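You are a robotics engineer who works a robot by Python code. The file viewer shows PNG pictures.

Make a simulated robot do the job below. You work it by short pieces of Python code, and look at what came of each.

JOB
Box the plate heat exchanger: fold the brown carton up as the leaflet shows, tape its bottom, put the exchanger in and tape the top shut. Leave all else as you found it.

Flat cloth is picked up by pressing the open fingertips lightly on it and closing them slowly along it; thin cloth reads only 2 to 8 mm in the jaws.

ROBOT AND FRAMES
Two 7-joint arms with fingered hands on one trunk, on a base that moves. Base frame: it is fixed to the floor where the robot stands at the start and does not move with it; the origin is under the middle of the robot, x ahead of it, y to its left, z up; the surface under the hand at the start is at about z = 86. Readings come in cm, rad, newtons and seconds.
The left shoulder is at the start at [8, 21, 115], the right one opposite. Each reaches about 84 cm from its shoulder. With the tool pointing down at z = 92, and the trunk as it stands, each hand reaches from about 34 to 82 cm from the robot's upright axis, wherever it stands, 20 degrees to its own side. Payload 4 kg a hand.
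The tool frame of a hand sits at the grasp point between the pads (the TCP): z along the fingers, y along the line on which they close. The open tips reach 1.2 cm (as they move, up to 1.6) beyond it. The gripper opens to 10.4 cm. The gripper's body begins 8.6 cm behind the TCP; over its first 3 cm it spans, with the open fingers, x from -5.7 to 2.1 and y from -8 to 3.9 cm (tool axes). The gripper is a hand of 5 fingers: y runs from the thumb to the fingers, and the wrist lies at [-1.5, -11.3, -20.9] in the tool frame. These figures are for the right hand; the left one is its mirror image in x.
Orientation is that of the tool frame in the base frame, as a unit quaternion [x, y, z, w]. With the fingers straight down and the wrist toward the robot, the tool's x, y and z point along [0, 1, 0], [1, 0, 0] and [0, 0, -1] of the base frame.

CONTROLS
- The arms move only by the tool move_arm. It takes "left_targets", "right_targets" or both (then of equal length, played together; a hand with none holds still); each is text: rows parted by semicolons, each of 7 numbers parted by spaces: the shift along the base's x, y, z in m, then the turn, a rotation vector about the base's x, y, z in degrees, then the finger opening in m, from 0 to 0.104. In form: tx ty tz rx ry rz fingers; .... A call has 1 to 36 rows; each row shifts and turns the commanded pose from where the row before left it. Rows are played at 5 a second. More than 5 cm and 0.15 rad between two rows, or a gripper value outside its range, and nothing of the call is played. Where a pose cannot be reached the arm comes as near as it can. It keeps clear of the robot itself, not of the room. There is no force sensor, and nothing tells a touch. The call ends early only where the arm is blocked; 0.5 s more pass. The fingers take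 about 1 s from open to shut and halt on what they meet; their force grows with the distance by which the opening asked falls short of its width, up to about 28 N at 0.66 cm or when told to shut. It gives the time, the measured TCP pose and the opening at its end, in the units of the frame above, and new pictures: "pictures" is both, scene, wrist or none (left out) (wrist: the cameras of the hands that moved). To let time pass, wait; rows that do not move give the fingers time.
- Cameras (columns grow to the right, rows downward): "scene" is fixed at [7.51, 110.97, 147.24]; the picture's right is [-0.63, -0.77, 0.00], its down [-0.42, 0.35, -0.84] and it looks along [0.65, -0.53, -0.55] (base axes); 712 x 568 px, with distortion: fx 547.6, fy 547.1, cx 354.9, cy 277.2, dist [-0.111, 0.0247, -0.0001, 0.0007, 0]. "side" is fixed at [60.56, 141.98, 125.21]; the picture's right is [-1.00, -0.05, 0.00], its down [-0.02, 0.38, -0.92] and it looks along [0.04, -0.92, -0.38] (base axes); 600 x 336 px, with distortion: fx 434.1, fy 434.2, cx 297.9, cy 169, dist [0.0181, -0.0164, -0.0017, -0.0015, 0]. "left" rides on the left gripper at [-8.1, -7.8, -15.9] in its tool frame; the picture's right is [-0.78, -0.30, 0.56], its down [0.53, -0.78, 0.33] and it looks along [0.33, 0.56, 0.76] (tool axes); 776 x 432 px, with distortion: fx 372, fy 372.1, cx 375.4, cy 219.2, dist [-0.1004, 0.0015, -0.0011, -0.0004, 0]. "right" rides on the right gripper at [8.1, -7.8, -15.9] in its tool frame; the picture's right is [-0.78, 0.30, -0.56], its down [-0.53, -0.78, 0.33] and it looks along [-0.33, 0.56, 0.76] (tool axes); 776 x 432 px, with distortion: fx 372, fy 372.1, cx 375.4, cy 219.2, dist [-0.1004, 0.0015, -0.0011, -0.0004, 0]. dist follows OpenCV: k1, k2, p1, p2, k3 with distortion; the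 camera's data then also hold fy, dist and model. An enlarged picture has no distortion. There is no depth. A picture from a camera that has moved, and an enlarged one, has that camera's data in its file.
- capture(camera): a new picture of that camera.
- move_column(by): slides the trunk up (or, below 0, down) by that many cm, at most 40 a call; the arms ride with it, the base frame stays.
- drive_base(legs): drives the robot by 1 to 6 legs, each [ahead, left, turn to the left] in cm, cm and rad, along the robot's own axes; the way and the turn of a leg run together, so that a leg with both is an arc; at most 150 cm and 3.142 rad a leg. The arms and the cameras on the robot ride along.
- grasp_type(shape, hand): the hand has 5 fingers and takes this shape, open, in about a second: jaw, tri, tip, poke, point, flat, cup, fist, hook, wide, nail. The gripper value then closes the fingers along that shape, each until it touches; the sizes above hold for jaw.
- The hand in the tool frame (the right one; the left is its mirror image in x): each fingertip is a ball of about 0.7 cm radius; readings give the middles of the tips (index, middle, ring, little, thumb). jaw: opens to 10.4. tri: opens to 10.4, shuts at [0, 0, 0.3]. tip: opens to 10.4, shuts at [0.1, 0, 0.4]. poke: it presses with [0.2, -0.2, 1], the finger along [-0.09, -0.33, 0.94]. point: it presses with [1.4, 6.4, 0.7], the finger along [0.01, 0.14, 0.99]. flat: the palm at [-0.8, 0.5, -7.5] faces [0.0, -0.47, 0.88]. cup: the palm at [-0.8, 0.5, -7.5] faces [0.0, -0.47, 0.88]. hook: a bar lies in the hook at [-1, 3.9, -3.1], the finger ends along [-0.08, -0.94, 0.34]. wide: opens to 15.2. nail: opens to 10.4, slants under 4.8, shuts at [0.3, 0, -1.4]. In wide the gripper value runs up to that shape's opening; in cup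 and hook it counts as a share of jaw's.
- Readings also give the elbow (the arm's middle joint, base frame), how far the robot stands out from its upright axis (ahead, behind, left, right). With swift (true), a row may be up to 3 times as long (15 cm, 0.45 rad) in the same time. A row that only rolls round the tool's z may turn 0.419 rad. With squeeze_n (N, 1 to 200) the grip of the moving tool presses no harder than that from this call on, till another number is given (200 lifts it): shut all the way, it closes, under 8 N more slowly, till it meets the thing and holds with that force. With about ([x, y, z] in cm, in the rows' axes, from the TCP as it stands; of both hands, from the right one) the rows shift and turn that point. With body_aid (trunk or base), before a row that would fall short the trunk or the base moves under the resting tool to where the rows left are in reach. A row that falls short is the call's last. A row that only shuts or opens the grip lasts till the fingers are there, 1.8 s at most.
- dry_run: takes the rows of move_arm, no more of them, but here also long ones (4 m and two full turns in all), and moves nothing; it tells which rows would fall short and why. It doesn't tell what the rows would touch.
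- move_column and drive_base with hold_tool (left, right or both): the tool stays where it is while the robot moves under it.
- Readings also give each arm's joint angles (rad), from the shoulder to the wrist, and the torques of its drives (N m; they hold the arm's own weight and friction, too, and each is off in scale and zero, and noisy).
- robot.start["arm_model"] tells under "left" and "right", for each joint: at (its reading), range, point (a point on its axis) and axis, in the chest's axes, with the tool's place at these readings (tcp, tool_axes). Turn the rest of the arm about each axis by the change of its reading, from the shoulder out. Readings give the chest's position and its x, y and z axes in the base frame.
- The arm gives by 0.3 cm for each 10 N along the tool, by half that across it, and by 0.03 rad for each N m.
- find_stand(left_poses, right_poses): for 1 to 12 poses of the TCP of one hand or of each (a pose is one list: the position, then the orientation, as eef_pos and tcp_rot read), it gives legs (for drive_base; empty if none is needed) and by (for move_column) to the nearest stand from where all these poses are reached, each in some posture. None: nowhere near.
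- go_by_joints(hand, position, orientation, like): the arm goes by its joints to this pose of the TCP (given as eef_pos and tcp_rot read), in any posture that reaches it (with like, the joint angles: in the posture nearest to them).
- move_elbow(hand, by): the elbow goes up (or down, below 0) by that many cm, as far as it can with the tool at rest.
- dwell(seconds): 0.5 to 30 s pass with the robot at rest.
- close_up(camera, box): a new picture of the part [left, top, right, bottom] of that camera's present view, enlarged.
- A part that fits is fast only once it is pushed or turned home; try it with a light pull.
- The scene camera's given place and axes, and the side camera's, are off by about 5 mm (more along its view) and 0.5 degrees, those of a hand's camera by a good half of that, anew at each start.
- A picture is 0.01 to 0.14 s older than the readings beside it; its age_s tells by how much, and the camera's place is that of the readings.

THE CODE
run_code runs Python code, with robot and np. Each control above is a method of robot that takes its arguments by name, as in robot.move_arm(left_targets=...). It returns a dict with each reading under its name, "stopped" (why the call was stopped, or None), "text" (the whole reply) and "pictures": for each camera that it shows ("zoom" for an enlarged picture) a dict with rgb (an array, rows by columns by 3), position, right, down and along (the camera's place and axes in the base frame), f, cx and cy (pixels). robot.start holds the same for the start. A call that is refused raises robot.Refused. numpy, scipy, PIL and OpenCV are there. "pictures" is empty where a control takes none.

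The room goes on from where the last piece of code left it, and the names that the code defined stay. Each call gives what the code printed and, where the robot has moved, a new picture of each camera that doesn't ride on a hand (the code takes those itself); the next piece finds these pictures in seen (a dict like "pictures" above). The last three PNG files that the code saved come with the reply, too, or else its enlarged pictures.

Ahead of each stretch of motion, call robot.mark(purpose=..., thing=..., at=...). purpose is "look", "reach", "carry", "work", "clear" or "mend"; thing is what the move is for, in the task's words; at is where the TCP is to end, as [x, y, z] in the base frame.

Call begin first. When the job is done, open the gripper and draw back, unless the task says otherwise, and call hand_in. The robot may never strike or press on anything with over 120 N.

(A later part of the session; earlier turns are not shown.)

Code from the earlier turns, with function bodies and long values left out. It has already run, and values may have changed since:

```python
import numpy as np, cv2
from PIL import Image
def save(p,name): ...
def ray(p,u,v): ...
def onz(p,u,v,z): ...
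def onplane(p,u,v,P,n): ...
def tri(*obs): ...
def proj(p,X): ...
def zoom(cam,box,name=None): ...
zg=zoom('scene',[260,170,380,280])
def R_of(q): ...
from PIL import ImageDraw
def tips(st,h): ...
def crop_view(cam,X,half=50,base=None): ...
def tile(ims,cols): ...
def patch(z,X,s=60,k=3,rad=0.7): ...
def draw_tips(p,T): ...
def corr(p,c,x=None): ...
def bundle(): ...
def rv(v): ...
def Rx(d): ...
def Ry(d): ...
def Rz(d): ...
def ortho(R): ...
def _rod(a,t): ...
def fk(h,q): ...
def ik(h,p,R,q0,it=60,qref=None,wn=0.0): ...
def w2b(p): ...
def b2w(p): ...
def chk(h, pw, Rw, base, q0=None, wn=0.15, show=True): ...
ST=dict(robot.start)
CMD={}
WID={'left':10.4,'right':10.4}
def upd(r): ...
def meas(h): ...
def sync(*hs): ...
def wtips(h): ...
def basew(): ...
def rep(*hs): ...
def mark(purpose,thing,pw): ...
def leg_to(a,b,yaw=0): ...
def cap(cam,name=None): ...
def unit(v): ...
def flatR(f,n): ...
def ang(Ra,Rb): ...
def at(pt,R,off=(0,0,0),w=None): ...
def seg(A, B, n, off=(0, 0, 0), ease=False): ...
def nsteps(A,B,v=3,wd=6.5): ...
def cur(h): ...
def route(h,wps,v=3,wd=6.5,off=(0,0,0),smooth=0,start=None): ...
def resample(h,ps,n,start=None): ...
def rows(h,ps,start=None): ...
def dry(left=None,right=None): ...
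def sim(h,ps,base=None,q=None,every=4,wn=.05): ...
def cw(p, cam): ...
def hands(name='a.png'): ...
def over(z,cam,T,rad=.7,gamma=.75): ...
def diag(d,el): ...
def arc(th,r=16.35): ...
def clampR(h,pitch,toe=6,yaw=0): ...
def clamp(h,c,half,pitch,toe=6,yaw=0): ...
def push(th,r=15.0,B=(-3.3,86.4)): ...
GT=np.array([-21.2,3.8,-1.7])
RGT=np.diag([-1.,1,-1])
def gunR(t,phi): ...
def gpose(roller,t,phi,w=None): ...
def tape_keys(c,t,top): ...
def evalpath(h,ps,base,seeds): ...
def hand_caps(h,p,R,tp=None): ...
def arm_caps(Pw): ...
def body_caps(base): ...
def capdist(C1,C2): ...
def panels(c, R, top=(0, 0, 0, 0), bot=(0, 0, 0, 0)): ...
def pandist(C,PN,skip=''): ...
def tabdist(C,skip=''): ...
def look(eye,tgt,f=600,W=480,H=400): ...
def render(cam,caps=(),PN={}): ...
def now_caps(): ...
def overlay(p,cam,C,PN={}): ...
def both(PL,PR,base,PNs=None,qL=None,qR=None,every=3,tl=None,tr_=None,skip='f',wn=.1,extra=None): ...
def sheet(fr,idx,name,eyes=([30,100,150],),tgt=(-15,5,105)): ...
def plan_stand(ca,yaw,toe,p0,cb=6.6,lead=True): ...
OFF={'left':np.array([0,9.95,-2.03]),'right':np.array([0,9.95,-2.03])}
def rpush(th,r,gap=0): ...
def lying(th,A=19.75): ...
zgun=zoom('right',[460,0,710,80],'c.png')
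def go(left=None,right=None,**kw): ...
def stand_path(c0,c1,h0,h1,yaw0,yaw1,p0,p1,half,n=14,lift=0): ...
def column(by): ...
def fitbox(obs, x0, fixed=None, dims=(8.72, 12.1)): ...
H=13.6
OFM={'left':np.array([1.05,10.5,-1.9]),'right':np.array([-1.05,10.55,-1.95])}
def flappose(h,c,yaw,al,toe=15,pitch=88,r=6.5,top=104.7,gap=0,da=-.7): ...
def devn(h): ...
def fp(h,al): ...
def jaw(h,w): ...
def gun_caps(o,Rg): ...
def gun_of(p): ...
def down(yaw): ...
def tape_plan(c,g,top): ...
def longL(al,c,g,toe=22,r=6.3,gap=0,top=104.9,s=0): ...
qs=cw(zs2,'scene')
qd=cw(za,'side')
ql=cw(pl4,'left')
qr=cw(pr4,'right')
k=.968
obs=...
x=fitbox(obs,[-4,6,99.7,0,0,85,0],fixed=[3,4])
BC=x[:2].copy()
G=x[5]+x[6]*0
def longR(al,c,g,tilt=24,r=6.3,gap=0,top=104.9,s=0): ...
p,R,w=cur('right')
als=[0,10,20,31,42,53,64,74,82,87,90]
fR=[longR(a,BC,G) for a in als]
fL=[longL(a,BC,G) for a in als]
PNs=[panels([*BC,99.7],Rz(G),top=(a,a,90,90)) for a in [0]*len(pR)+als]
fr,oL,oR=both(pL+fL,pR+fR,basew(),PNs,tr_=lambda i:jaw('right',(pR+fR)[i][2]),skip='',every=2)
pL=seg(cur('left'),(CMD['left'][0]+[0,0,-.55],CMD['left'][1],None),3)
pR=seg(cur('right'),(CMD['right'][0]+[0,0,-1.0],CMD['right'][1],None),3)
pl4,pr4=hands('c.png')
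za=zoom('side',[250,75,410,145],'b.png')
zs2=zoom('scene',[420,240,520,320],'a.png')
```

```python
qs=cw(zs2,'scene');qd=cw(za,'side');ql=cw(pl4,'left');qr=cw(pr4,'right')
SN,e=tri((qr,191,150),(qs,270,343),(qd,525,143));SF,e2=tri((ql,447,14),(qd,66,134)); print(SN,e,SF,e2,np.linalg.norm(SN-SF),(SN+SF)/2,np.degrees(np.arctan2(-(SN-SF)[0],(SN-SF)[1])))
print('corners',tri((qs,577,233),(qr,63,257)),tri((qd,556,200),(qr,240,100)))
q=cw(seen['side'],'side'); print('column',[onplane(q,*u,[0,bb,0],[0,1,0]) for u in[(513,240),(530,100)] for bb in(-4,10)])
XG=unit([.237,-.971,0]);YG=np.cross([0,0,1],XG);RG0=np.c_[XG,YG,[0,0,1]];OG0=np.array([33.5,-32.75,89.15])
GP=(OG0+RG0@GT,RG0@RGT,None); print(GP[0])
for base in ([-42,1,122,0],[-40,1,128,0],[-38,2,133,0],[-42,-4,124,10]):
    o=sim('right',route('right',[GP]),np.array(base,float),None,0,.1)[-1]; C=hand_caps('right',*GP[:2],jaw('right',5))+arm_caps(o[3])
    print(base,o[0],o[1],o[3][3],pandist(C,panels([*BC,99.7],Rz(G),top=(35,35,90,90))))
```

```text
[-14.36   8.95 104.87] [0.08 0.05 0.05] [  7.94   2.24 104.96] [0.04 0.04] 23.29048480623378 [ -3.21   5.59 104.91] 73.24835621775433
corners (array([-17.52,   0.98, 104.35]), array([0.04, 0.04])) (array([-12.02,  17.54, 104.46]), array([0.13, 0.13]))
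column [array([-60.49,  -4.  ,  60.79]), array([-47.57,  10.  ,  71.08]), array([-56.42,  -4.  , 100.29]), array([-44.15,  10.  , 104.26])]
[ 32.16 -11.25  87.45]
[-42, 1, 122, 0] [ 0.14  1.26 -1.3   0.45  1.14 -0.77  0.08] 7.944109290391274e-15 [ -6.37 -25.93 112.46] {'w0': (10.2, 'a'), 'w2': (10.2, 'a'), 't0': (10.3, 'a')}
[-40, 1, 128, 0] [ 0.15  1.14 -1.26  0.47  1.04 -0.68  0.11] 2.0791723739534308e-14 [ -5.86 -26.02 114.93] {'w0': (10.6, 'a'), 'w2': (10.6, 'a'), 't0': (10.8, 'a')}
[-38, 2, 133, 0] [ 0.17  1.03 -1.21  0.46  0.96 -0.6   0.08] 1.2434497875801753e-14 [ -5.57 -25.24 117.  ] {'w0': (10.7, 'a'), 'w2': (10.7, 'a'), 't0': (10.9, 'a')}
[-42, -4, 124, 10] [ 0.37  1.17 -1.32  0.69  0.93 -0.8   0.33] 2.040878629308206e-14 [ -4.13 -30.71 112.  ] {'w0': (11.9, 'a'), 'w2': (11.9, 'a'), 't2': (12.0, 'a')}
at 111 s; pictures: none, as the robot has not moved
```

```python
BC=((SN+SF)/2)[:2]; G=73.2; TOP=104.9
tt=Rz(G)@[0,1,0]; lat=Rz(G)@[1,0,0]
als=[80,68,55,42,30,20]
fR=[longR(a,BC,G) for a in als];fL=[longL(a,BC,G) for a in als]
Lpark=(np.r_[BC,123]+tt*5+lat*4,down(G-160),None)
Rpre=(GP[0]+[-14,2,21],GP[1],6.0)
fR+=route('right',[(fR[-1][0]+[2,-4,3],Rz(-12)@fR[-1][1],3.0),Rpre],start=fR[-1],smooth=1,wd=7.5)
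fL+=route('left',[at(np.r_[BC,119]+lat*10,fL[-1][1],OFM['left']),Lpark],start=fL[-1],off=OFM['left'],smooth=1,wd=7.5)
print(len(fL),len(fR))
n=max(len(fL),len(fR))-6
fR=fR[:6]+resample('right',fR[6:],n,fR[5]); fL=fL[:6]+resample('left',fL[6:],n,fL[5])
PNs=[panels([*BC,99.7],Rz(G),top=(a,a,90,90)) for a in [80,68,55,42,33,33]+[33]*n]
fr,oL,oR=both(fL,fR,basew(),PNs,tr_=lambda i:jaw('right',fR[i][2]),skip='',every=3); dry(fL,fR)
```

```text
30 16
0 L 0.44(j6) R 1.02(j4) LR (3.0, 'ff') body (27.5, 'ab') tab (19.8, 'f') boxL [('t1', (0.3, 'f'))] boxR [('t0', (0.1, 'f'))]
3 L 0.43(j6) R 0.95(j4) LR (7.6, 'ff') body (27.3, 'ab') tab (22.8, 'f') boxL [('t1', (-0.1, 'f'))] boxR [('t0', (0.1, 'f'))]
6 L 0.39(j6) R 0.89(j4) LR (13.0, 'ff') body (27.0, 'ab') tab (24.2, 'f') boxL [('t1', (3.5, 'f'))] boxR [('t0', (2.2, 'f'))]
9 L 0.34(j6) R 0.86(j4) LR (15.4, 'ff') body (26.8, 'ab') tab (25.4, 'f') boxL [('t1', (8.1, 'f'))] boxR [('t0', (3.9, 'f'))]
12 L 0.34(j6) R 0.89(j4) LR (14.0, 'ff') body (27.0, 'ab') tab (25.4, 'f') boxL [('t1', (7.8, 'f'))] boxR [('t0', (4.1, 'f'))]
15 L 0.36(j6) R 0.98(j4) LR (14.0, 'ff') body (27.2, 'ab') tab (24.7, 'f') boxL [('t1', (8.0, 'f'))] boxR [('t0', (3.0, 'f'))]
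18 L 0.38(j6) R 1.05(j2) LR (13.9, 'fc') body (27.1, 'ab') tab (23.9, 'f') boxL [('t1', (8.4, 'f'))] boxR [('t0', (2.4, 'f'))]
21 L 0.41(j6) R 1.00(j2) LR (9.7, 'fc') body (26.9, 'ab') tab (23.1, 'f') boxL [('t1', (9.4, 'f'))] boxR [('t0', (4.9, 'f'))]
24 L 0.44(j6) R 0.95(j2) LR (7.9, 'fc') body (26.8, 'ab') tab (22.4, 'f') boxL [('t0', (10.6, 'f'))] boxR [('t0', (5.8, 'f'))]
27 L 0.48(j6) R 0.90(j2) LR (7.5, 'fc') body (26.4, 'cb') tab (21.7, 'f') boxL [('t0', (11.2, 'f'))] boxR [('t0', (7.7, 'f'))]
29 L 0.51(j6) R 0.71(j4) LR (8.2, 'fc') body (26.4, 'cb') tab (21.2, 'f') boxL [('t0', (11.8, 'f'))] boxR [('w0', (9.3, 'f'))]
left every row is in reach
left fingertips at the last pose, as now bent (base frame): [[55.7, 55.0, 125.6], [58.2, 54.8, 125.5], [60.0, 56.4, 125.5], [61.4, 59.1, 126.7], [51.8, 57.9, 127.8]]
right every row is in reach
right fingertips at the last pose, as now bent (base frame): [[82.8, 52.5, 108.2], [84.0, 51.2, 108.1], [84.9, 49.8, 108.4], [85.9, 48.6, 109.6], [84.4, 52.5, 108.8]]
at 111 s; pictures: scene, side
```

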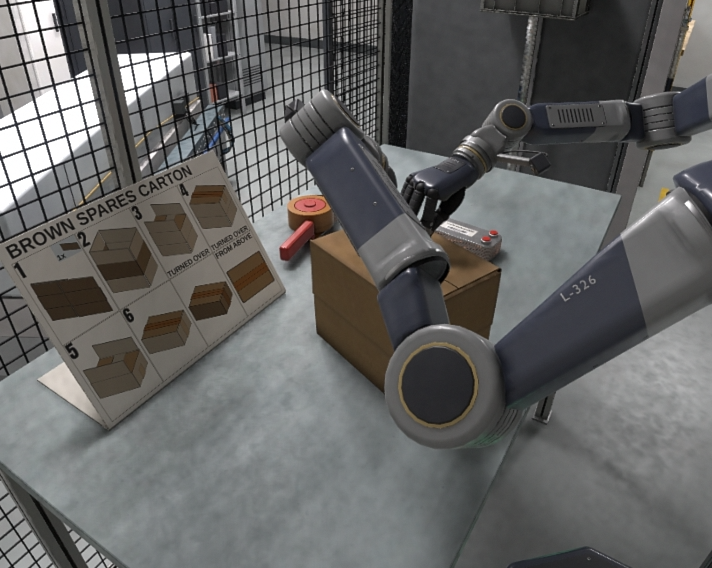

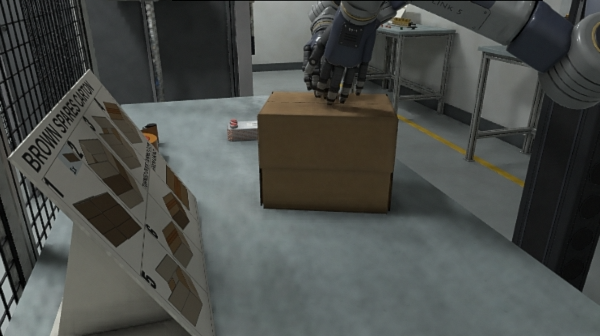

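```python
Lpark=(np.r_[BC,123]+tt*5+lat*8,down(G-160),None)
l2=route('left',[at(np.r_[BC,119]+lat*10,fL[5][1],OFM['left']),Lpark],start=fL[5],off=OFM['left'],smooth=1,wd=7.8)
fL=fL[:6]+resample('left',l2,n,fL[5])
mark('clear','long bottom flaps',fR[5][0]); 
go(fL[:6],fR[:6])
mark('reach','tape gun',GP[0]); go(fL[6:],fR[6:])
upd(robot.grasp_type(shape='wide',hand='left')); WID['left']=15.2; print(ST['left_fingertips'],ST['left_width'])
WIDE=np.array(ST['left_fingertips'])
def drive(a,b,yaw=0,**kw):
    b0=basew(); x0=np.array(ST['robot x, y, heading']); dx,dy,dt=leg_to(a,b,yaw)
    hh=dt/2; k=hh/np.sin(hh) if abs(hh)>1e-4 else 1; v=Rz(-np.degrees(hh))@np.array([dx,dy,0])*k
    d0={h:(CMD[h][0]-meas(h)[0],meas(h)[1].T@CMD[h][1]) for h in CMD}
    r=upd(robot.drive_base(legs=[[float(v[0]),float(v[1]),float(dt)]],**kw)); x1=np.array(ST['robot x, y, heading'])
    Rd=Rz(np.degrees(x1[2]-x0[2])); p0=b2w([*x0[:2],0]);p1=b2w([*x1[:2],0])
    for h in CMD:
        if kw.get('hold_tool') not in (h,'both'): CMD[h]=(p1+Rd@(CMD[h][0]-p0),Rd@CMD[h][1])
    if r['stopped']: print(r['text'])
rep()
za=zoom('side',[230,40,430,230],'b.png')
drive(-40,1.5); column(-7); rep()
pl4,pr4=hands('c.png')
```

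```text
[[-0.55, 8.28, -1.4], [1.15, 8.49, -1.28], [2.8, 8.73, -1.82], [4.73, 7.71, -3.69], [-0.89, -7.37, -0.81]] 12.62
left [ -5.65  14.74 123.13] w 12.62 dev [0.03 0.04 0.13] rot [0.04 0.34 0.1 ] 
   q [ 0.59  1.31 -0.87  1.45  1.65 -1.73 -0.7 ] elbow [-23.51  41.59 125.95] tq [-0.41 10.99  4.18  1.76  0.69  0.89 -0.04]
right [ 18.26  -9.14 108.49] w 6.0 dev [0.09 0.11 0.04] rot [0.01 0.32 0.17] 
   q [ 0.3   1.5  -1.68  0.77  1.41 -0.83  0.31] elbow [-18.4  -28.48 133.34] tq [ 0.   16.8   3.87 -0.07 -0.1   0.86 -0.01]
t 119.6 base [-53.86   3.17 135.06   0.11] stopped None
left [  8.73  12.59 116.19] w 15.14 dev [0.37 0.1  0.19] rot [ 0.04  0.34 -0.09] 
   q [ 0.59  1.31 -0.87  1.45  1.65 -1.74 -0.69] elbow [ -8.95  39.67 118.78] tq [ 0.53 10.57  3.98  2.24  0.62  1.06 -0.08]
right [ 32.58 -11.37 101.49] w 6.0 dev [0.39 0.12 0.04] rot [ 0.    0.16 -0.19] 
   q [ 0.3   1.51 -1.67  0.78  1.41 -0.83  0.32] elbow [ -3.95 -30.95 126.22] tq [-0.26 16.26  3.56  0.67 -0.22  0.96  0.07]
t 123.4 base [-39.54   1.17 127.91   0.06] stopped None
at 123 s; pictures: scene, side, b.png, c.png
```

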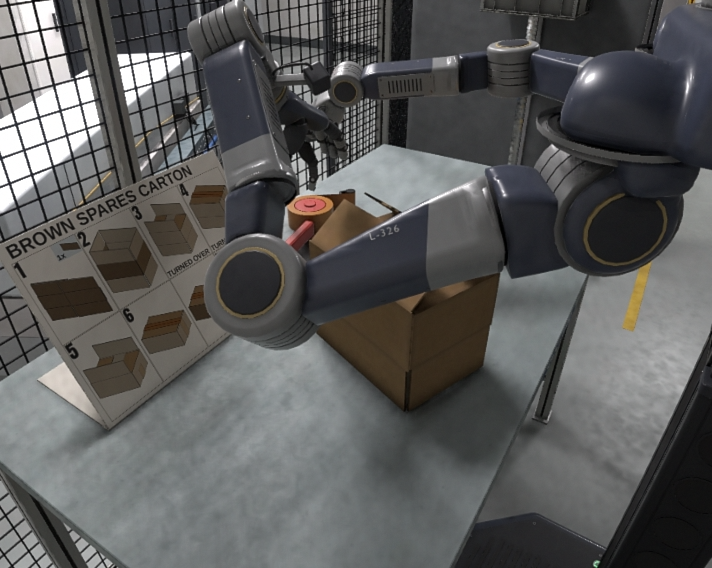

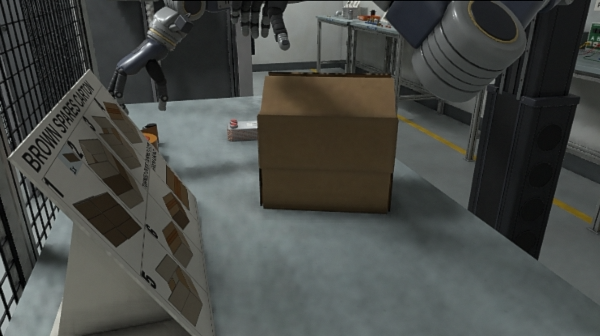

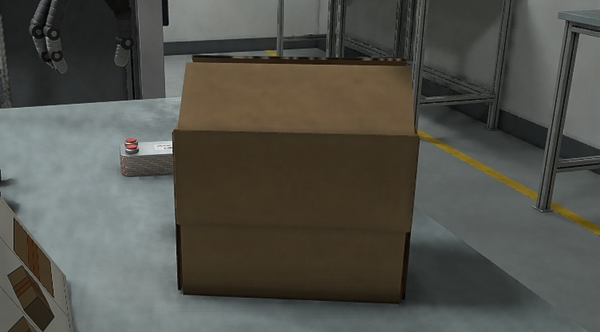

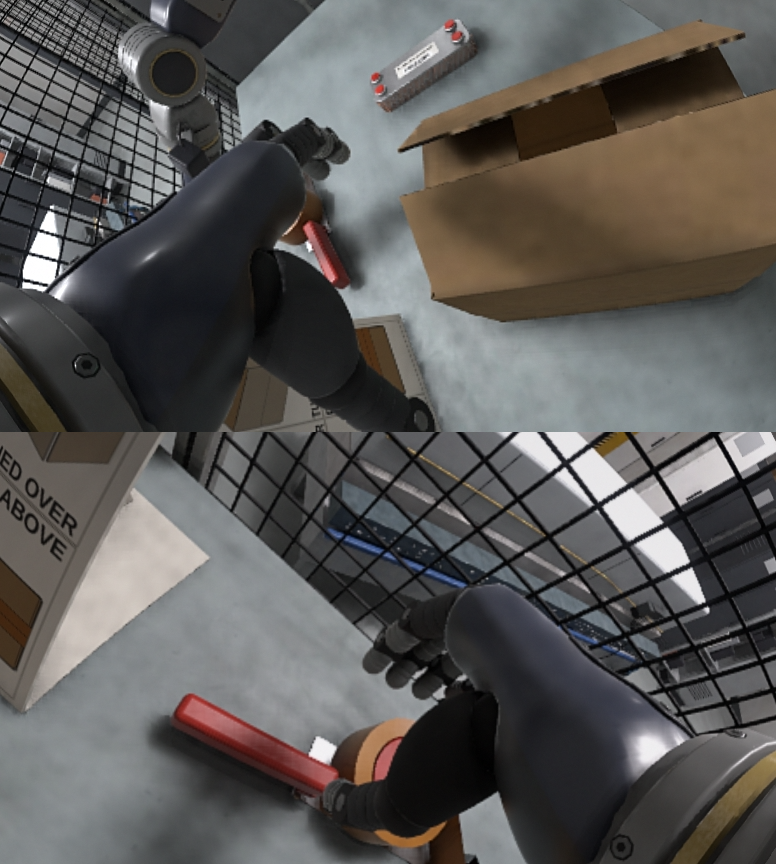

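```python
zh=zoom('right',[140,230,480,432]); q=cw(zh,'right')
def gun_lines(im,q,o,Rg,col=(0,255,255)):
    d=ImageDraw.Draw(im);W_=lambda X:[tuple(x) for x in proj(q,o+np.array(X,float)@Rg.T)]
    for z in(-1.65,1.65): d.line(W_([[-16.2,2.75,z],[-28.8,2.75,z],[-28.8,4.85,z],[-16.2,4.85,z],[-16.2,2.75,z]]),fill=col)
    an=np.linspace(0,2*np.pi,40)
    for z in(-2.4,2.4): d.line(W_(np.c_[-10.5+5.4*np.cos(an),6+5.4*np.sin(an),0*an+z]),fill=col)
    for z in(-2.5,2.5): d.line(W_(np.c_[1.2*np.cos(an),1.2*np.sin(an),0*an+z]),fill=col)
    d.line(W_([[-1.1,2.55,-2.4],[-1.1,2.55,2.4]]),fill=(255,255,0)); return im
gun_lines(Image.fromarray(zh['rgb']),q,OG0,RG0).save('a.png')
gun_lines(Image.fromarray(zgun['rgb']),cw(zgun,'right'),OG0,RG0).save('b.png')
gun_lines(Image.fromarray(zg['rgb']),cw(zg,'scene'),OG0,RG0).save('c.png')
```

```text
at 123 s; pictures: a.png, b.png, c.png
```

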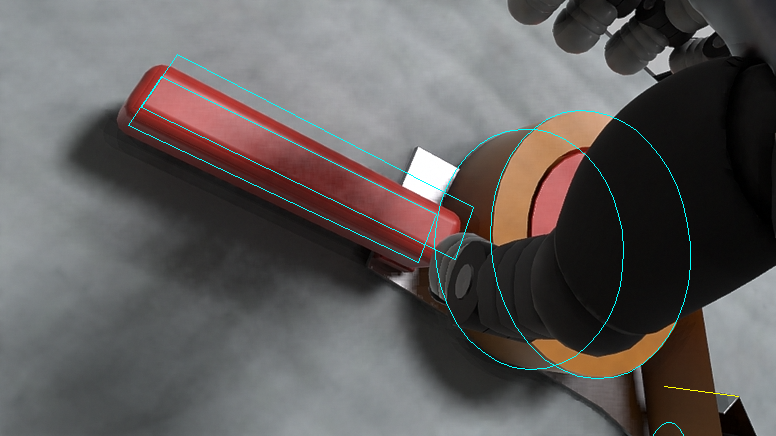

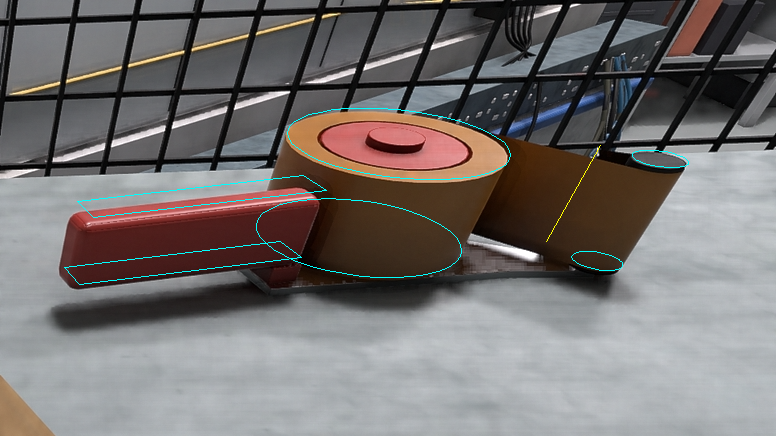

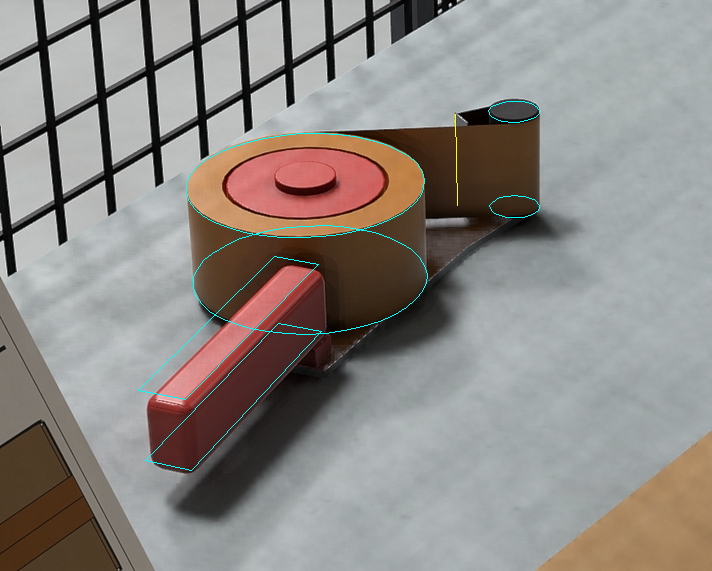

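```python
GT=np.array([-21.7,3.65,-1.8]); GP=(OG0+RG0@GT,RG0@RGT,5.0)
p,R=meas('right'); print('dev',devn('right'))
mark('reach','tape gun',GP[0])
tgt=(GP[0]-[.15,.1,0],GP[1],5.0)
go(None,route('right',[(tgt[0]+[0,0,4],GP[1],5.0),tgt+(1.4,)],v=2.6)); rep('right'); print(wtips('right'),GP[0])
zoom('right',[200,150,560,400],'a.png'); zoom('scene',[260,150,380,270],'b.png');
```

```text
dev (array([0.39, 0.12, 0.04]), array([ 0.  ,  0.16, -0.19]))
right [ 31.96 -10.72  87.43] w 4.95 dev [0.21 0.18 0.08] rot [ 0.01  0.32 -0.18] 
   q [ 0.2   1.24 -1.69  0.55  1.34 -0.6   0.24] elbow [ -4.73 -27.24 118.58] tq [ 0.19 17.01  2.82  0.85 -0.09  0.74  0.02]
t 126.0 base [-39.54   1.19 127.88   0.06] stopped None
[[ 34.98  -9.41  87.01]
 [ 35.37 -11.03  87.03]
 [ 35.79 -12.68  87.42]
 [ 36.35 -14.01  88.6 ]
 [ 28.74 -11.49  87.19]] [ 31.9  -10.8   87.35]
at 126 s; pictures: scene, side, a.png, b.png
```

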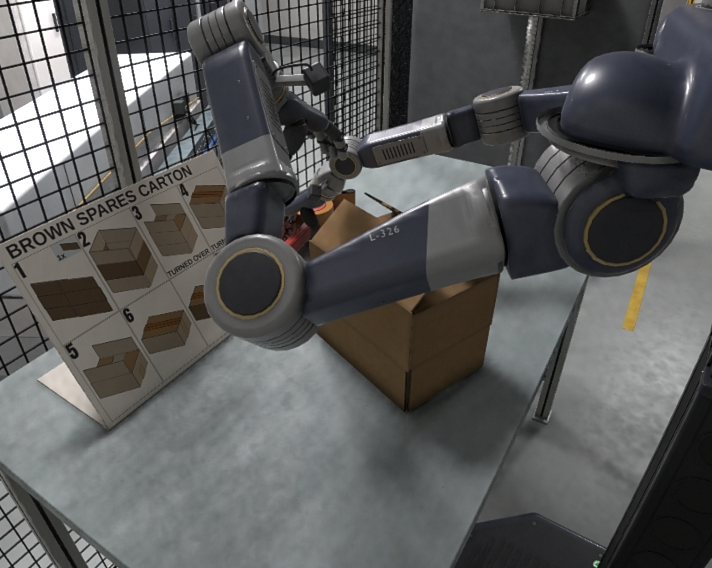

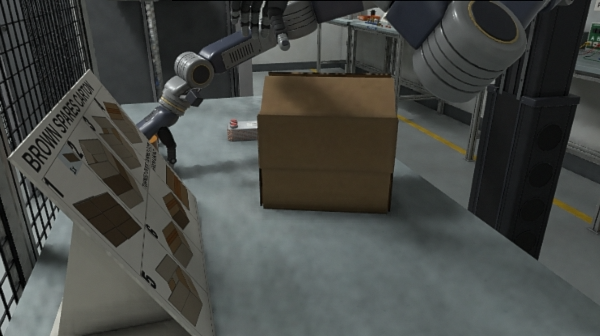

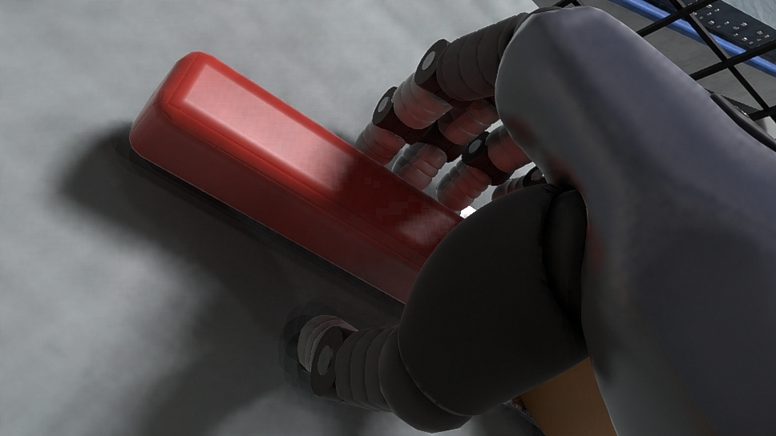

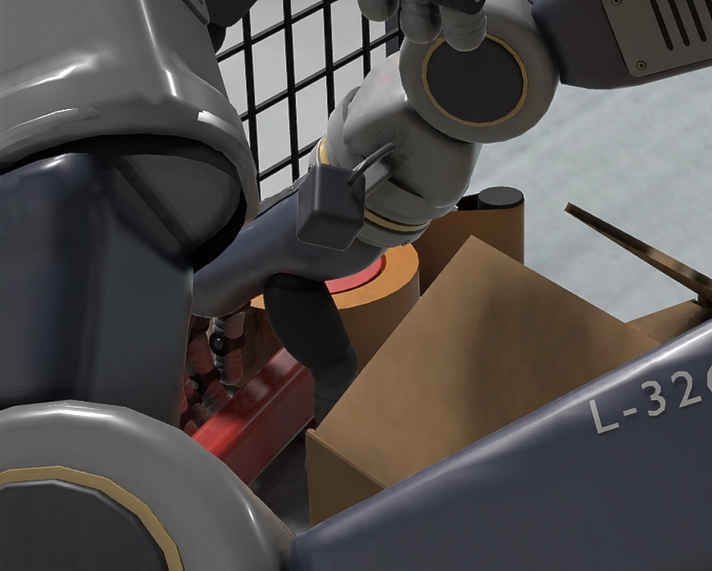

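```python
p,R,w=cur('right'); go(None,[(p,R,0.0)],squeeze_n=200); rep('right'); print(np.array(ST['right_fingertips']))
zh=zoom('right',[200,150,560,400]); gun_lines(Image.fromarray(zh['rgb']),cw(zh,'right'),OG0,RG0).save('a.png'); zs2=zoom('scene',[260,150,380,270]); gun_lines(Image.fromarray(zs2['rgb']),cw(zs2,'scene'),OG0,RG0).save('b.png')
```

```text
right [ 31.96 -10.75  87.48] w 1.61 dev [0.21 0.15 0.13] rot [ 0.01  0.32 -0.18] 
   q [ 0.2   1.24 -1.69  0.55  1.34 -0.6   0.24] elbow [ -4.64 -27.36 118.72] tq [-0.3  16.21  2.79  1.2   0.12  0.7   0.08]
t 127.9 base [-39.54   1.19 127.88   0.06] stopped None
[[ 0.58  1.32  0.41]
 [-1.11  1.38  0.41]
 [-2.67  1.34  0.16]
 [-4.28  1.33 -1.2 ]
 [ 0.   -1.94  0.3 ]]
at 128 s; pictures: scene, side, a.png, b.png
```

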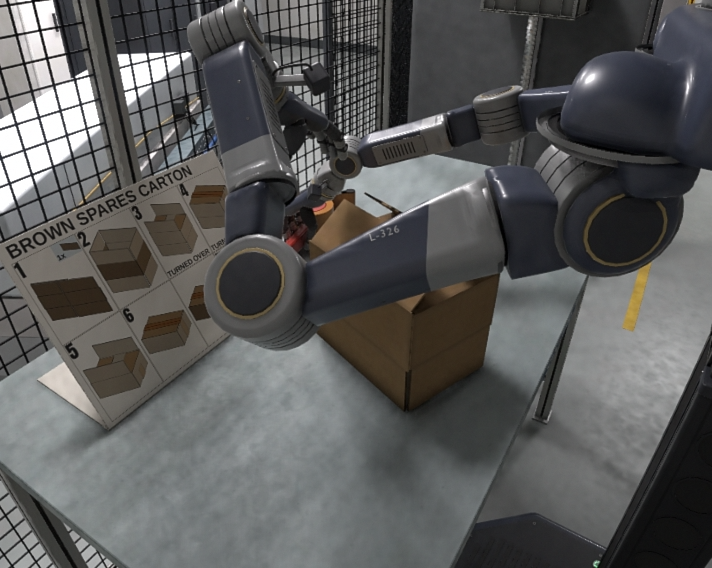

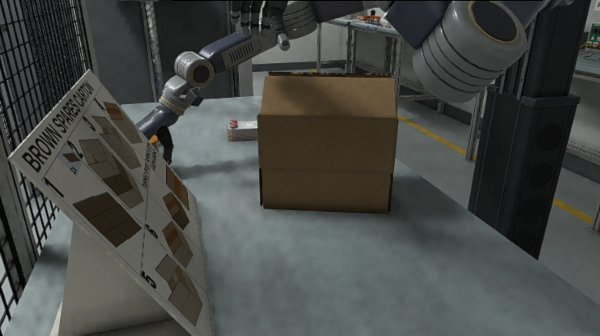

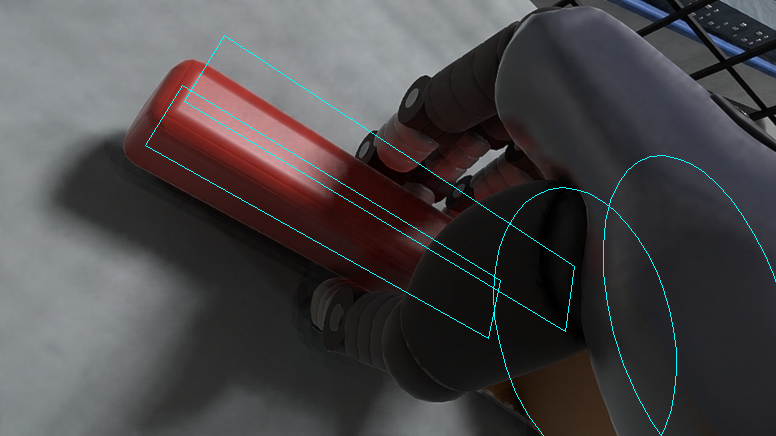

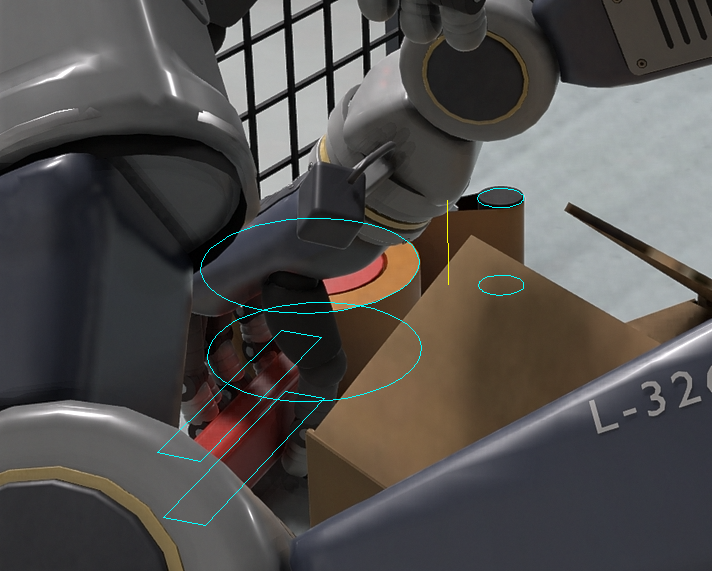

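```python
ref0=zh
mark('carry','tape gun',CMD['right'][0]+[0,0,3])
p,R,w=cur('right'); go(None,seg((p,R,0),(p+[0,0,3],R,0),4)); rep('right'); print(np.array(ST['right_fingertips']))
zh=zoom('right',[200,150,560,400],'a.png'); zs2=zoom('scene',[260,150,380,270]); gun_lines(Image.fromarray(zs2['rgb']),cw(zs2,'scene'),OG0+[0,0,3],RG0).save('b.png')
```

```text
right [ 32.29 -10.76  90.4 ] w 1.23 dev [0.54 0.14 0.05] rot [ 0.01  0.32 -0.09] 
   q [ 0.23  1.3  -1.71  0.62  1.36 -0.64  0.28] elbow [ -4.22 -28.27 120.29] tq [ 0.15 17.55  4.2   0.07 -0.05  0.96  0.04]
t 129.8 base [-39.5    1.19 127.95   0.06] stopped None
[[ 0.38  1.37  0.37]
 [-1.16  1.23  0.3 ]
 [-2.75  0.98  0.08]
 [-4.15  1.1  -1.22]
 [ 0.09 -1.6   0.25]]
at 130 s; pictures: scene, side, a.png, b.png
```

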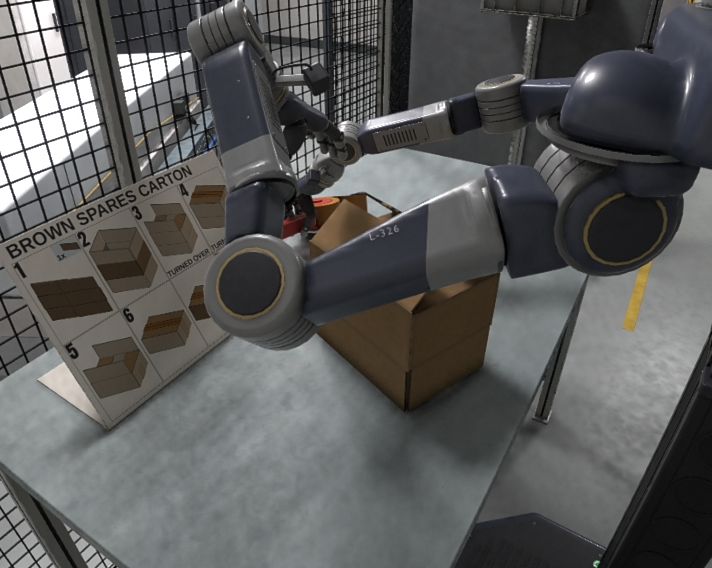

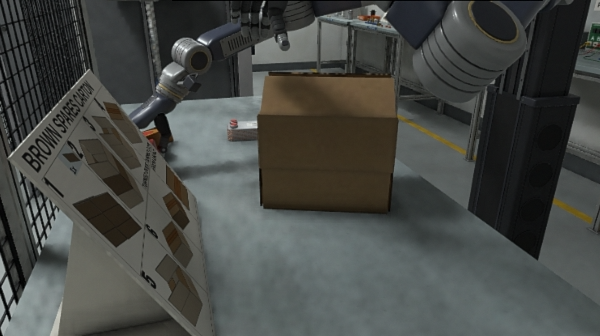

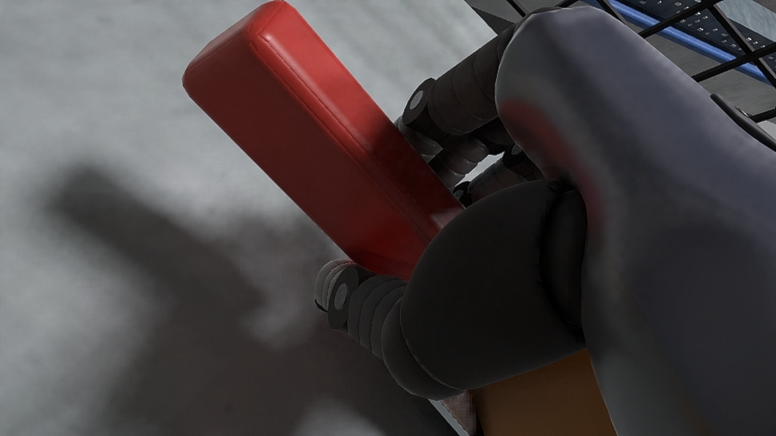

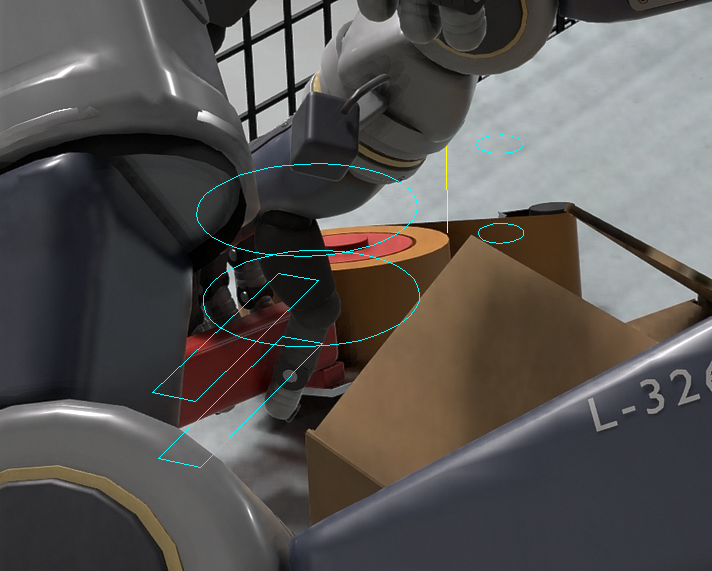

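```python
mark('mend','tape gun',GP[0]+[0,0,7])
p,R,w=cur('right'); path=seg((p,R,0),(p+[0,0,-2.9],R,0),4); q_=path[-1]
path+=[(q_[0],R,5.0)]+seg((q_[0],R,5.0),(q_[0]+[-1,0,7.5],R,6.0),4)
go(None,path)
upd(robot.grasp_type(shape='hook',hand='right')); WID['right']=10.4; print(np.array(ST['right_fingertips']),ST['right_width']); rep('right')
pl4,pr4=hands('c.png'); zs2=zoom('scene',[260,130,400,270]); gun_lines(Image.fromarray(zs2['rgb']),cw(zs2,'scene'),OG0,RG0).save('b.png'); zoom('side',[90,50,230,170],'a.png');
```

```text
[[ 0.83  3.47 -1.64]
 [-0.91  3.77 -0.9 ]
 [-2.77  3.43 -1.46]
 [-4.68  2.52 -2.77]
 [ 4.9   4.91 -4.21]] 4.01
right [ 31.13 -10.7   94.96] w 4.01 dev [0.38 0.2  0.01] rot [ 0.09  0.4  -0.24] 
   q [ 0.3   1.4  -1.74  0.79  1.32 -0.72  0.39] elbow [ -4.43 -30.72 123.27] tq [-0.7  17.16  4.34  0.92 -0.19  0.8   0.07]
t 134.7 base [-39.53   1.16 128.31   0.06] stopped None
at 135 s; pictures: scene, side, c.png, b.png, a.png
```

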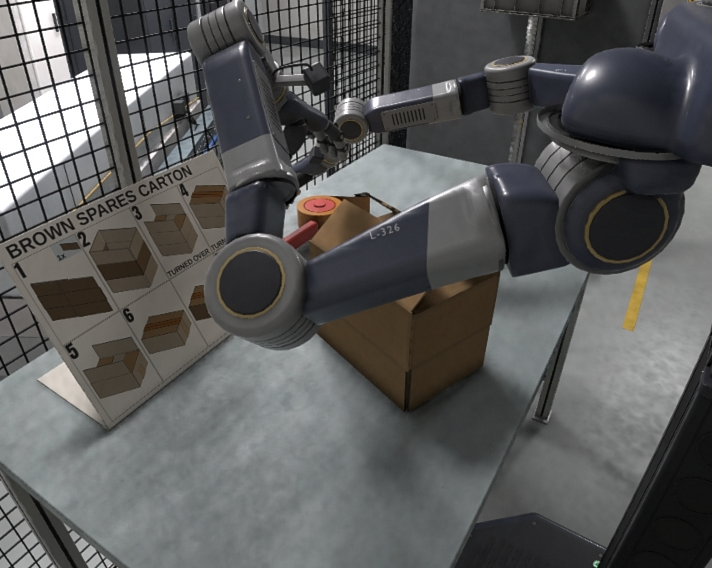

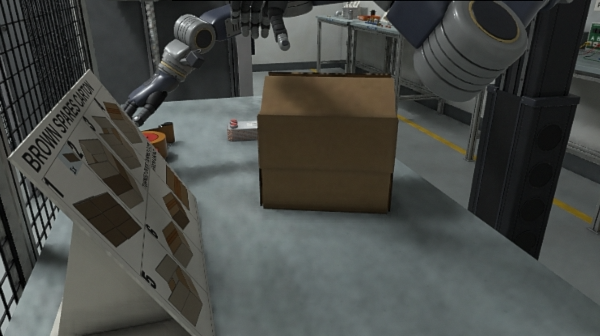

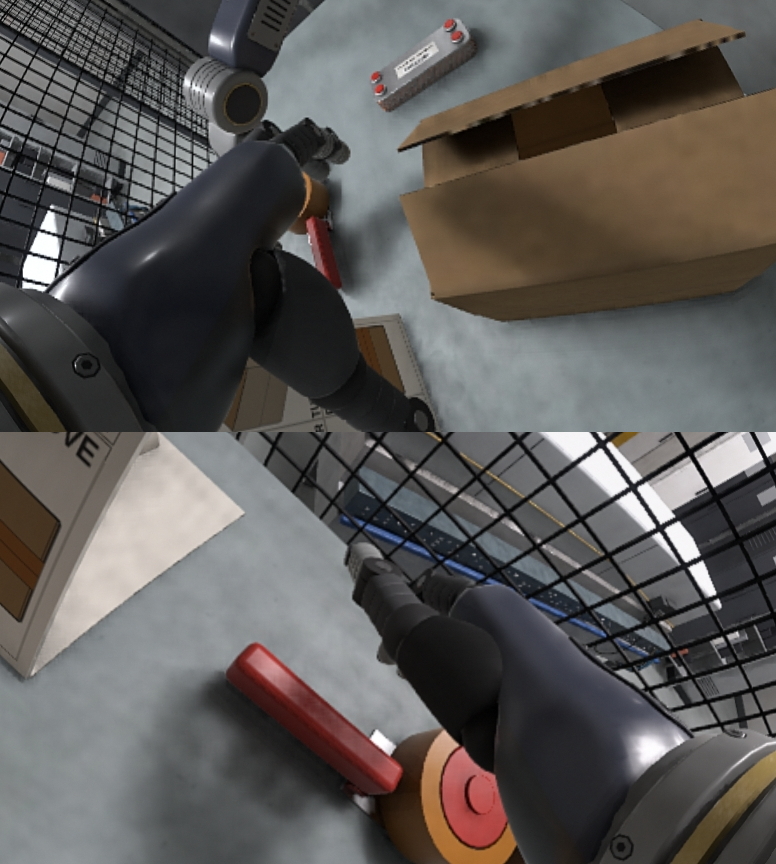

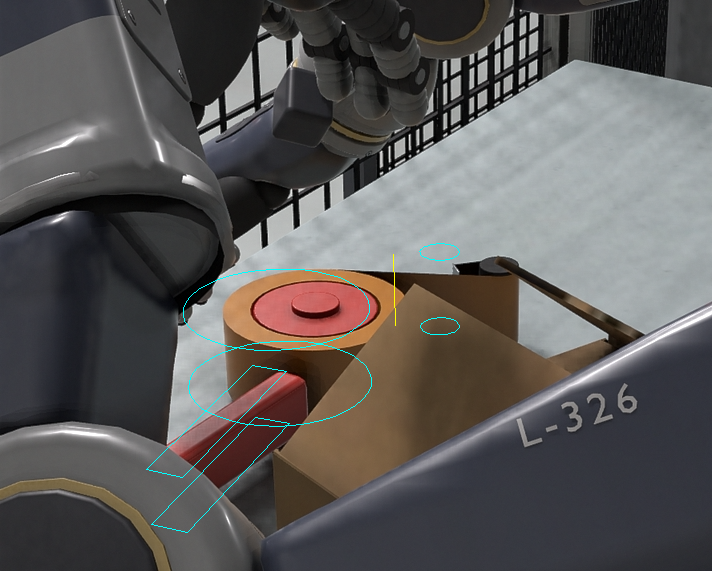

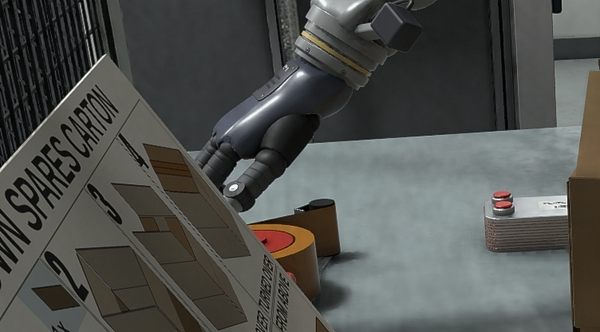

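```python
qs=cw(zs2,'scene');qr=cw(pr4,'right')
ro=onz(qs,498,265,91.67); hb=onz(qs,315,301,92.0); hb2=onz(qr,481,363,92.0); print(ro,hb,hb2)
print('hub in gun frame',(np.array([36.8,-21.05,92])-OG0)@RG0)
HUB=np.array([-10.57,5.98,0])
def gun_from(ro,hb):
    d=(hb-ro)[:2]; a=np.arctan2(d[1],d[0])-np.arctan2(HUB[1],HUB[0]); Rg=Rz(np.degrees(a)); o=np.r_[hb[:2],89.15]-Rg@HUB; return o,Rg
OG,RG=gun_from(ro,(hb+hb2)/2); print(OG,np.degrees(np.arctan2(RG[1,1],RG[0,1])))
gun_lines(Image.fromarray(pr4['rgb']),qr,OG,RG).save('a.png')
PSIG=25
RGT=Rz(-PSIG)@np.diag([-1.,1,-1]); print(RGT[:,1])
GT=HUB+RGT@[.6,0,0]+[0,0,.2]
GP=(OG+RG@GT,RG@RGT,15.2); print(GP[0],np.degrees(np.arctan2(GP[1][1,1],GP[1][0,1])))
o=sim('right',route('right',[GP]),every=0,wn=.1)[-1]; C=hand_caps('right',*GP[:2],jaw('right',11))+arm_caps(o[3]); print(o[0],o[1],pandist(C,panels([*BC,99.7],Rz(G),top=(35,35,90,90))))
print(np.array(ST['left_fingertips']),ST['left_width'])
```

```text
[ 29.49 -33.17  91.67] [ 35.02 -22.44  92.  ] [ 34.61 -22.06  92.  ]
hub in gun frame [-10.58   5.98   2.85]
[ 29.5  -33.16  89.15] 3.5312921265256447
[0.42 0.91 0.  ]
[ 35.03 -21.69  89.35] -21.468707873474354
[ 0.15  1.25 -1.55  0.32  0.96 -0.77  0.83] 1.464821375527116e-14 {'w0': (14.8, 'a'), 'w2': (14.8, 'a'), 't0': (14.9, 'a')}
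[[-0.55  8.28 -1.4 ]
 [ 1.09  8.34 -1.36]
 [ 2.86  8.36 -1.73]
 [ 4.57  7.8  -3.81]
 [-0.12 -8.43 -1.55]] 15.14
at 135 s; pictures: a.png
```

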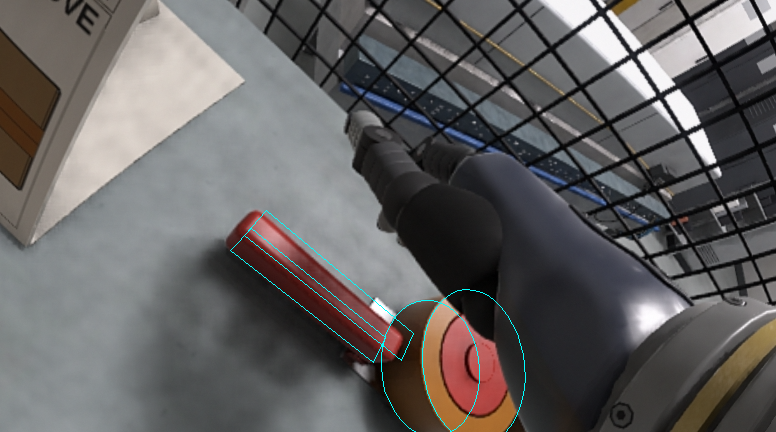

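```python
mark('reach','tape gun',GP[0])
upd(robot.grasp_type(shape='wide',hand='right')); WID['right']=15.2
bias=np.array([.25,.15,0.05])
tgt=(GP[0]-bias,GP[1],14.0)
path=route('right',[(tgt[0]+[0,0,5.8],GP[1],15.2),tgt+(1.5,)],v=2.6,smooth=1); dry(None,path)
go(None,path); rep('right'); T=wtips('right'); print(T,np.linalg.norm((T-(OG+RG@HUB))[:,:2],axis=1))
zoom('scene',[260,150,380,270],'b.png'); zoom('side',[110,80,210,170],'a.png'); hands('c.png');
```

```text
right every row is in reach
right fingertips at the last pose, as now bent (base frame): [[111.2, 44.2, 90.8], [111.0, 42.5, 90.6], [110.5, 41.0, 90.8], [110.0, 39.1, 92.7], [95.3, 45.9, 90.4]]
right [ 35.14 -21.81  89.27] w 14.05 dev [ 0.36  0.03 -0.03] rot [0.   0.26 0.02] 
   q [ 0.16  1.3  -1.77  0.34  1.17 -0.74  0.85] elbow [ -3.59 -26.36 119.93] tq [ 0.09 18.22  1.85  0.17 -0.3   0.53  0.04]
t 138.7 base [-39.54   1.27 127.97   0.06] stopped None
[[ 42.36 -23.99  90.14]
 [ 41.86 -25.59  90.02]
 [ 41.35 -27.14  90.49]
 [ 40.38 -28.53  92.5 ]
 [ 27.86 -18.97  90.24]] [7.75 7.81 8.16 8.39 7.69]
at 139 s; pictures: scene, side, b.png, a.png, c.png
```

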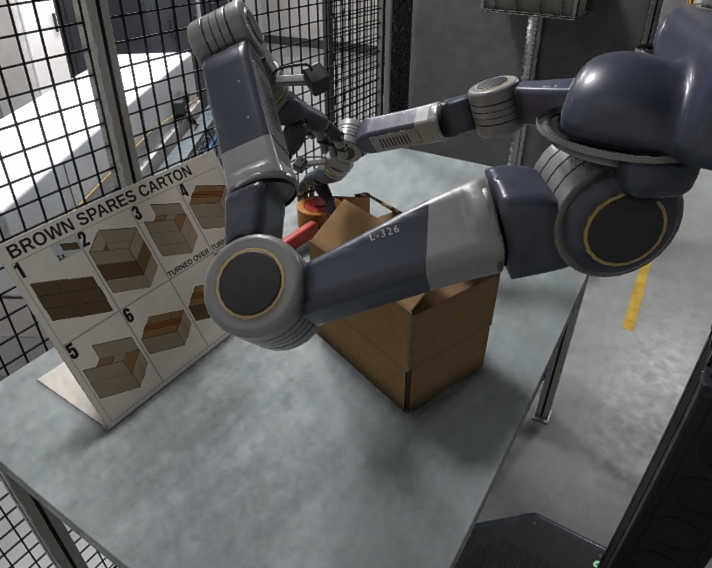

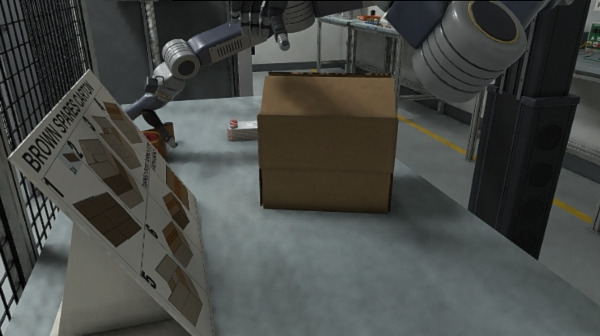

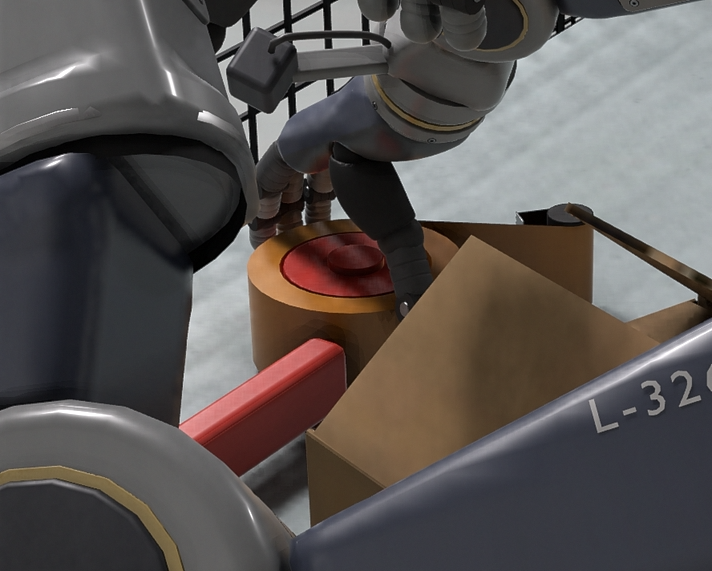

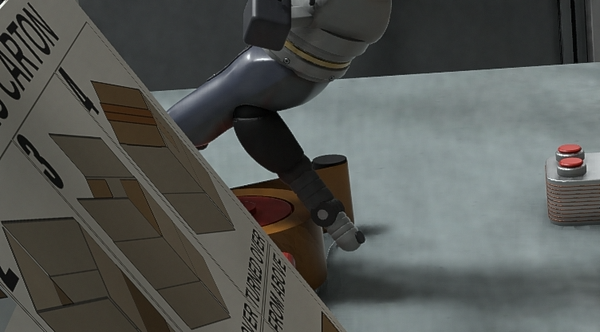

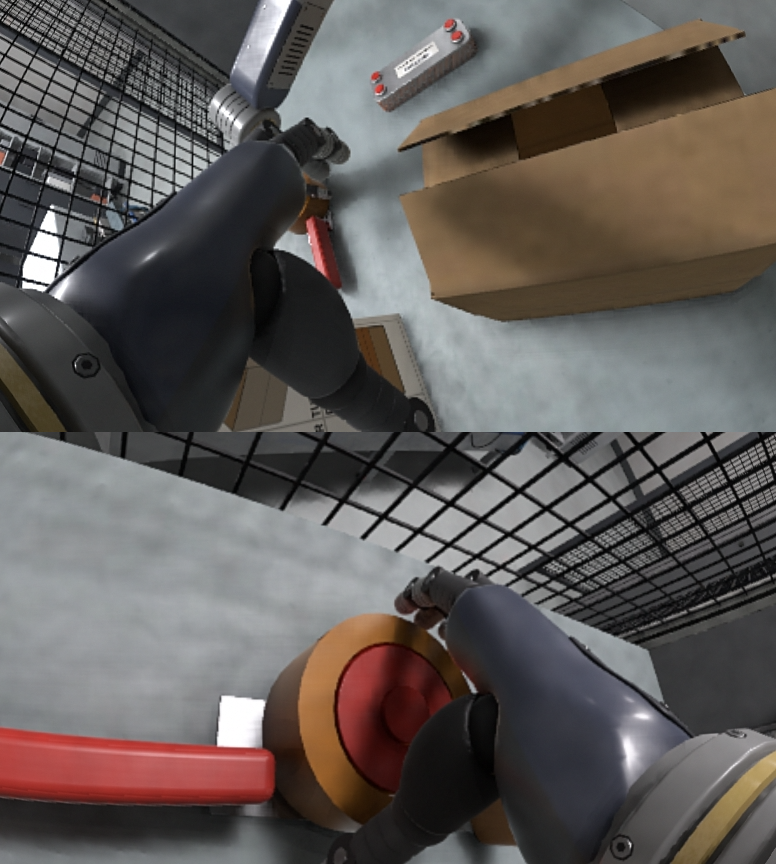

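```python
p,R,w=cur('right'); go(None,[(p,R,0.0)],squeeze_n=200); T=wtips('right'); print(ST['right_width'],T,np.linalg.norm((T-(OG+RG@HUB))[:,:2],axis=1))
r0=cap('right'); pose0=meas('right')
mark('carry','tape gun',p+[0,0,3])
go(None,seg((p,R,0),(p+[0,0,3],R,0),4)); rep('right'); print(np.array(ST['right_fingertips']))
r1=cap('right'); tile([Image.fromarray(r0['rgb']),Image.fromarray(r1['rgb'])],1).save('c.png')
zs2=zoom('scene',[260,150,380,270]); gun_lines(Image.fromarray(zs2['rgb']),cw(zs2,'scene'),OG+[0,0,3],RG).save('b.png'); zoom('side',[110,80,210,170],'a.png');
```

```text
9.81 [[ 41.37 -23.44  89.46]
 [ 40.38 -24.93  89.12]
 [ 39.48 -26.3   89.51]
 [ 38.61 -27.58  91.21]
 [ 29.96 -19.45  89.28]] [6.66 6.18 6.18 6.54 5.61]
right [ 35.18 -21.84  92.38] w 9.92 dev [0.4  0.   0.08] rot [0.15 0.2  0.02] 
   q [ 0.21  1.36 -1.81  0.46  1.18 -0.8   0.89] elbow [ -4.05 -27.92 122.15] tq [-0.48 20.21  2.99 -0.96 -0.53  0.88 -0.02]
t 142.1 base [-39.41   1.2  127.91   0.06] stopped None
[[ 0.77  6.39 -0.01]
 [-1.28  5.86  0.36]
 [-2.78  5.69 -0.01]
 [-4.27  5.01 -1.66]
 [ 0.01 -6.02  0.11]]
at 142 s; pictures: scene, side, c.png, b.png, a.png
```

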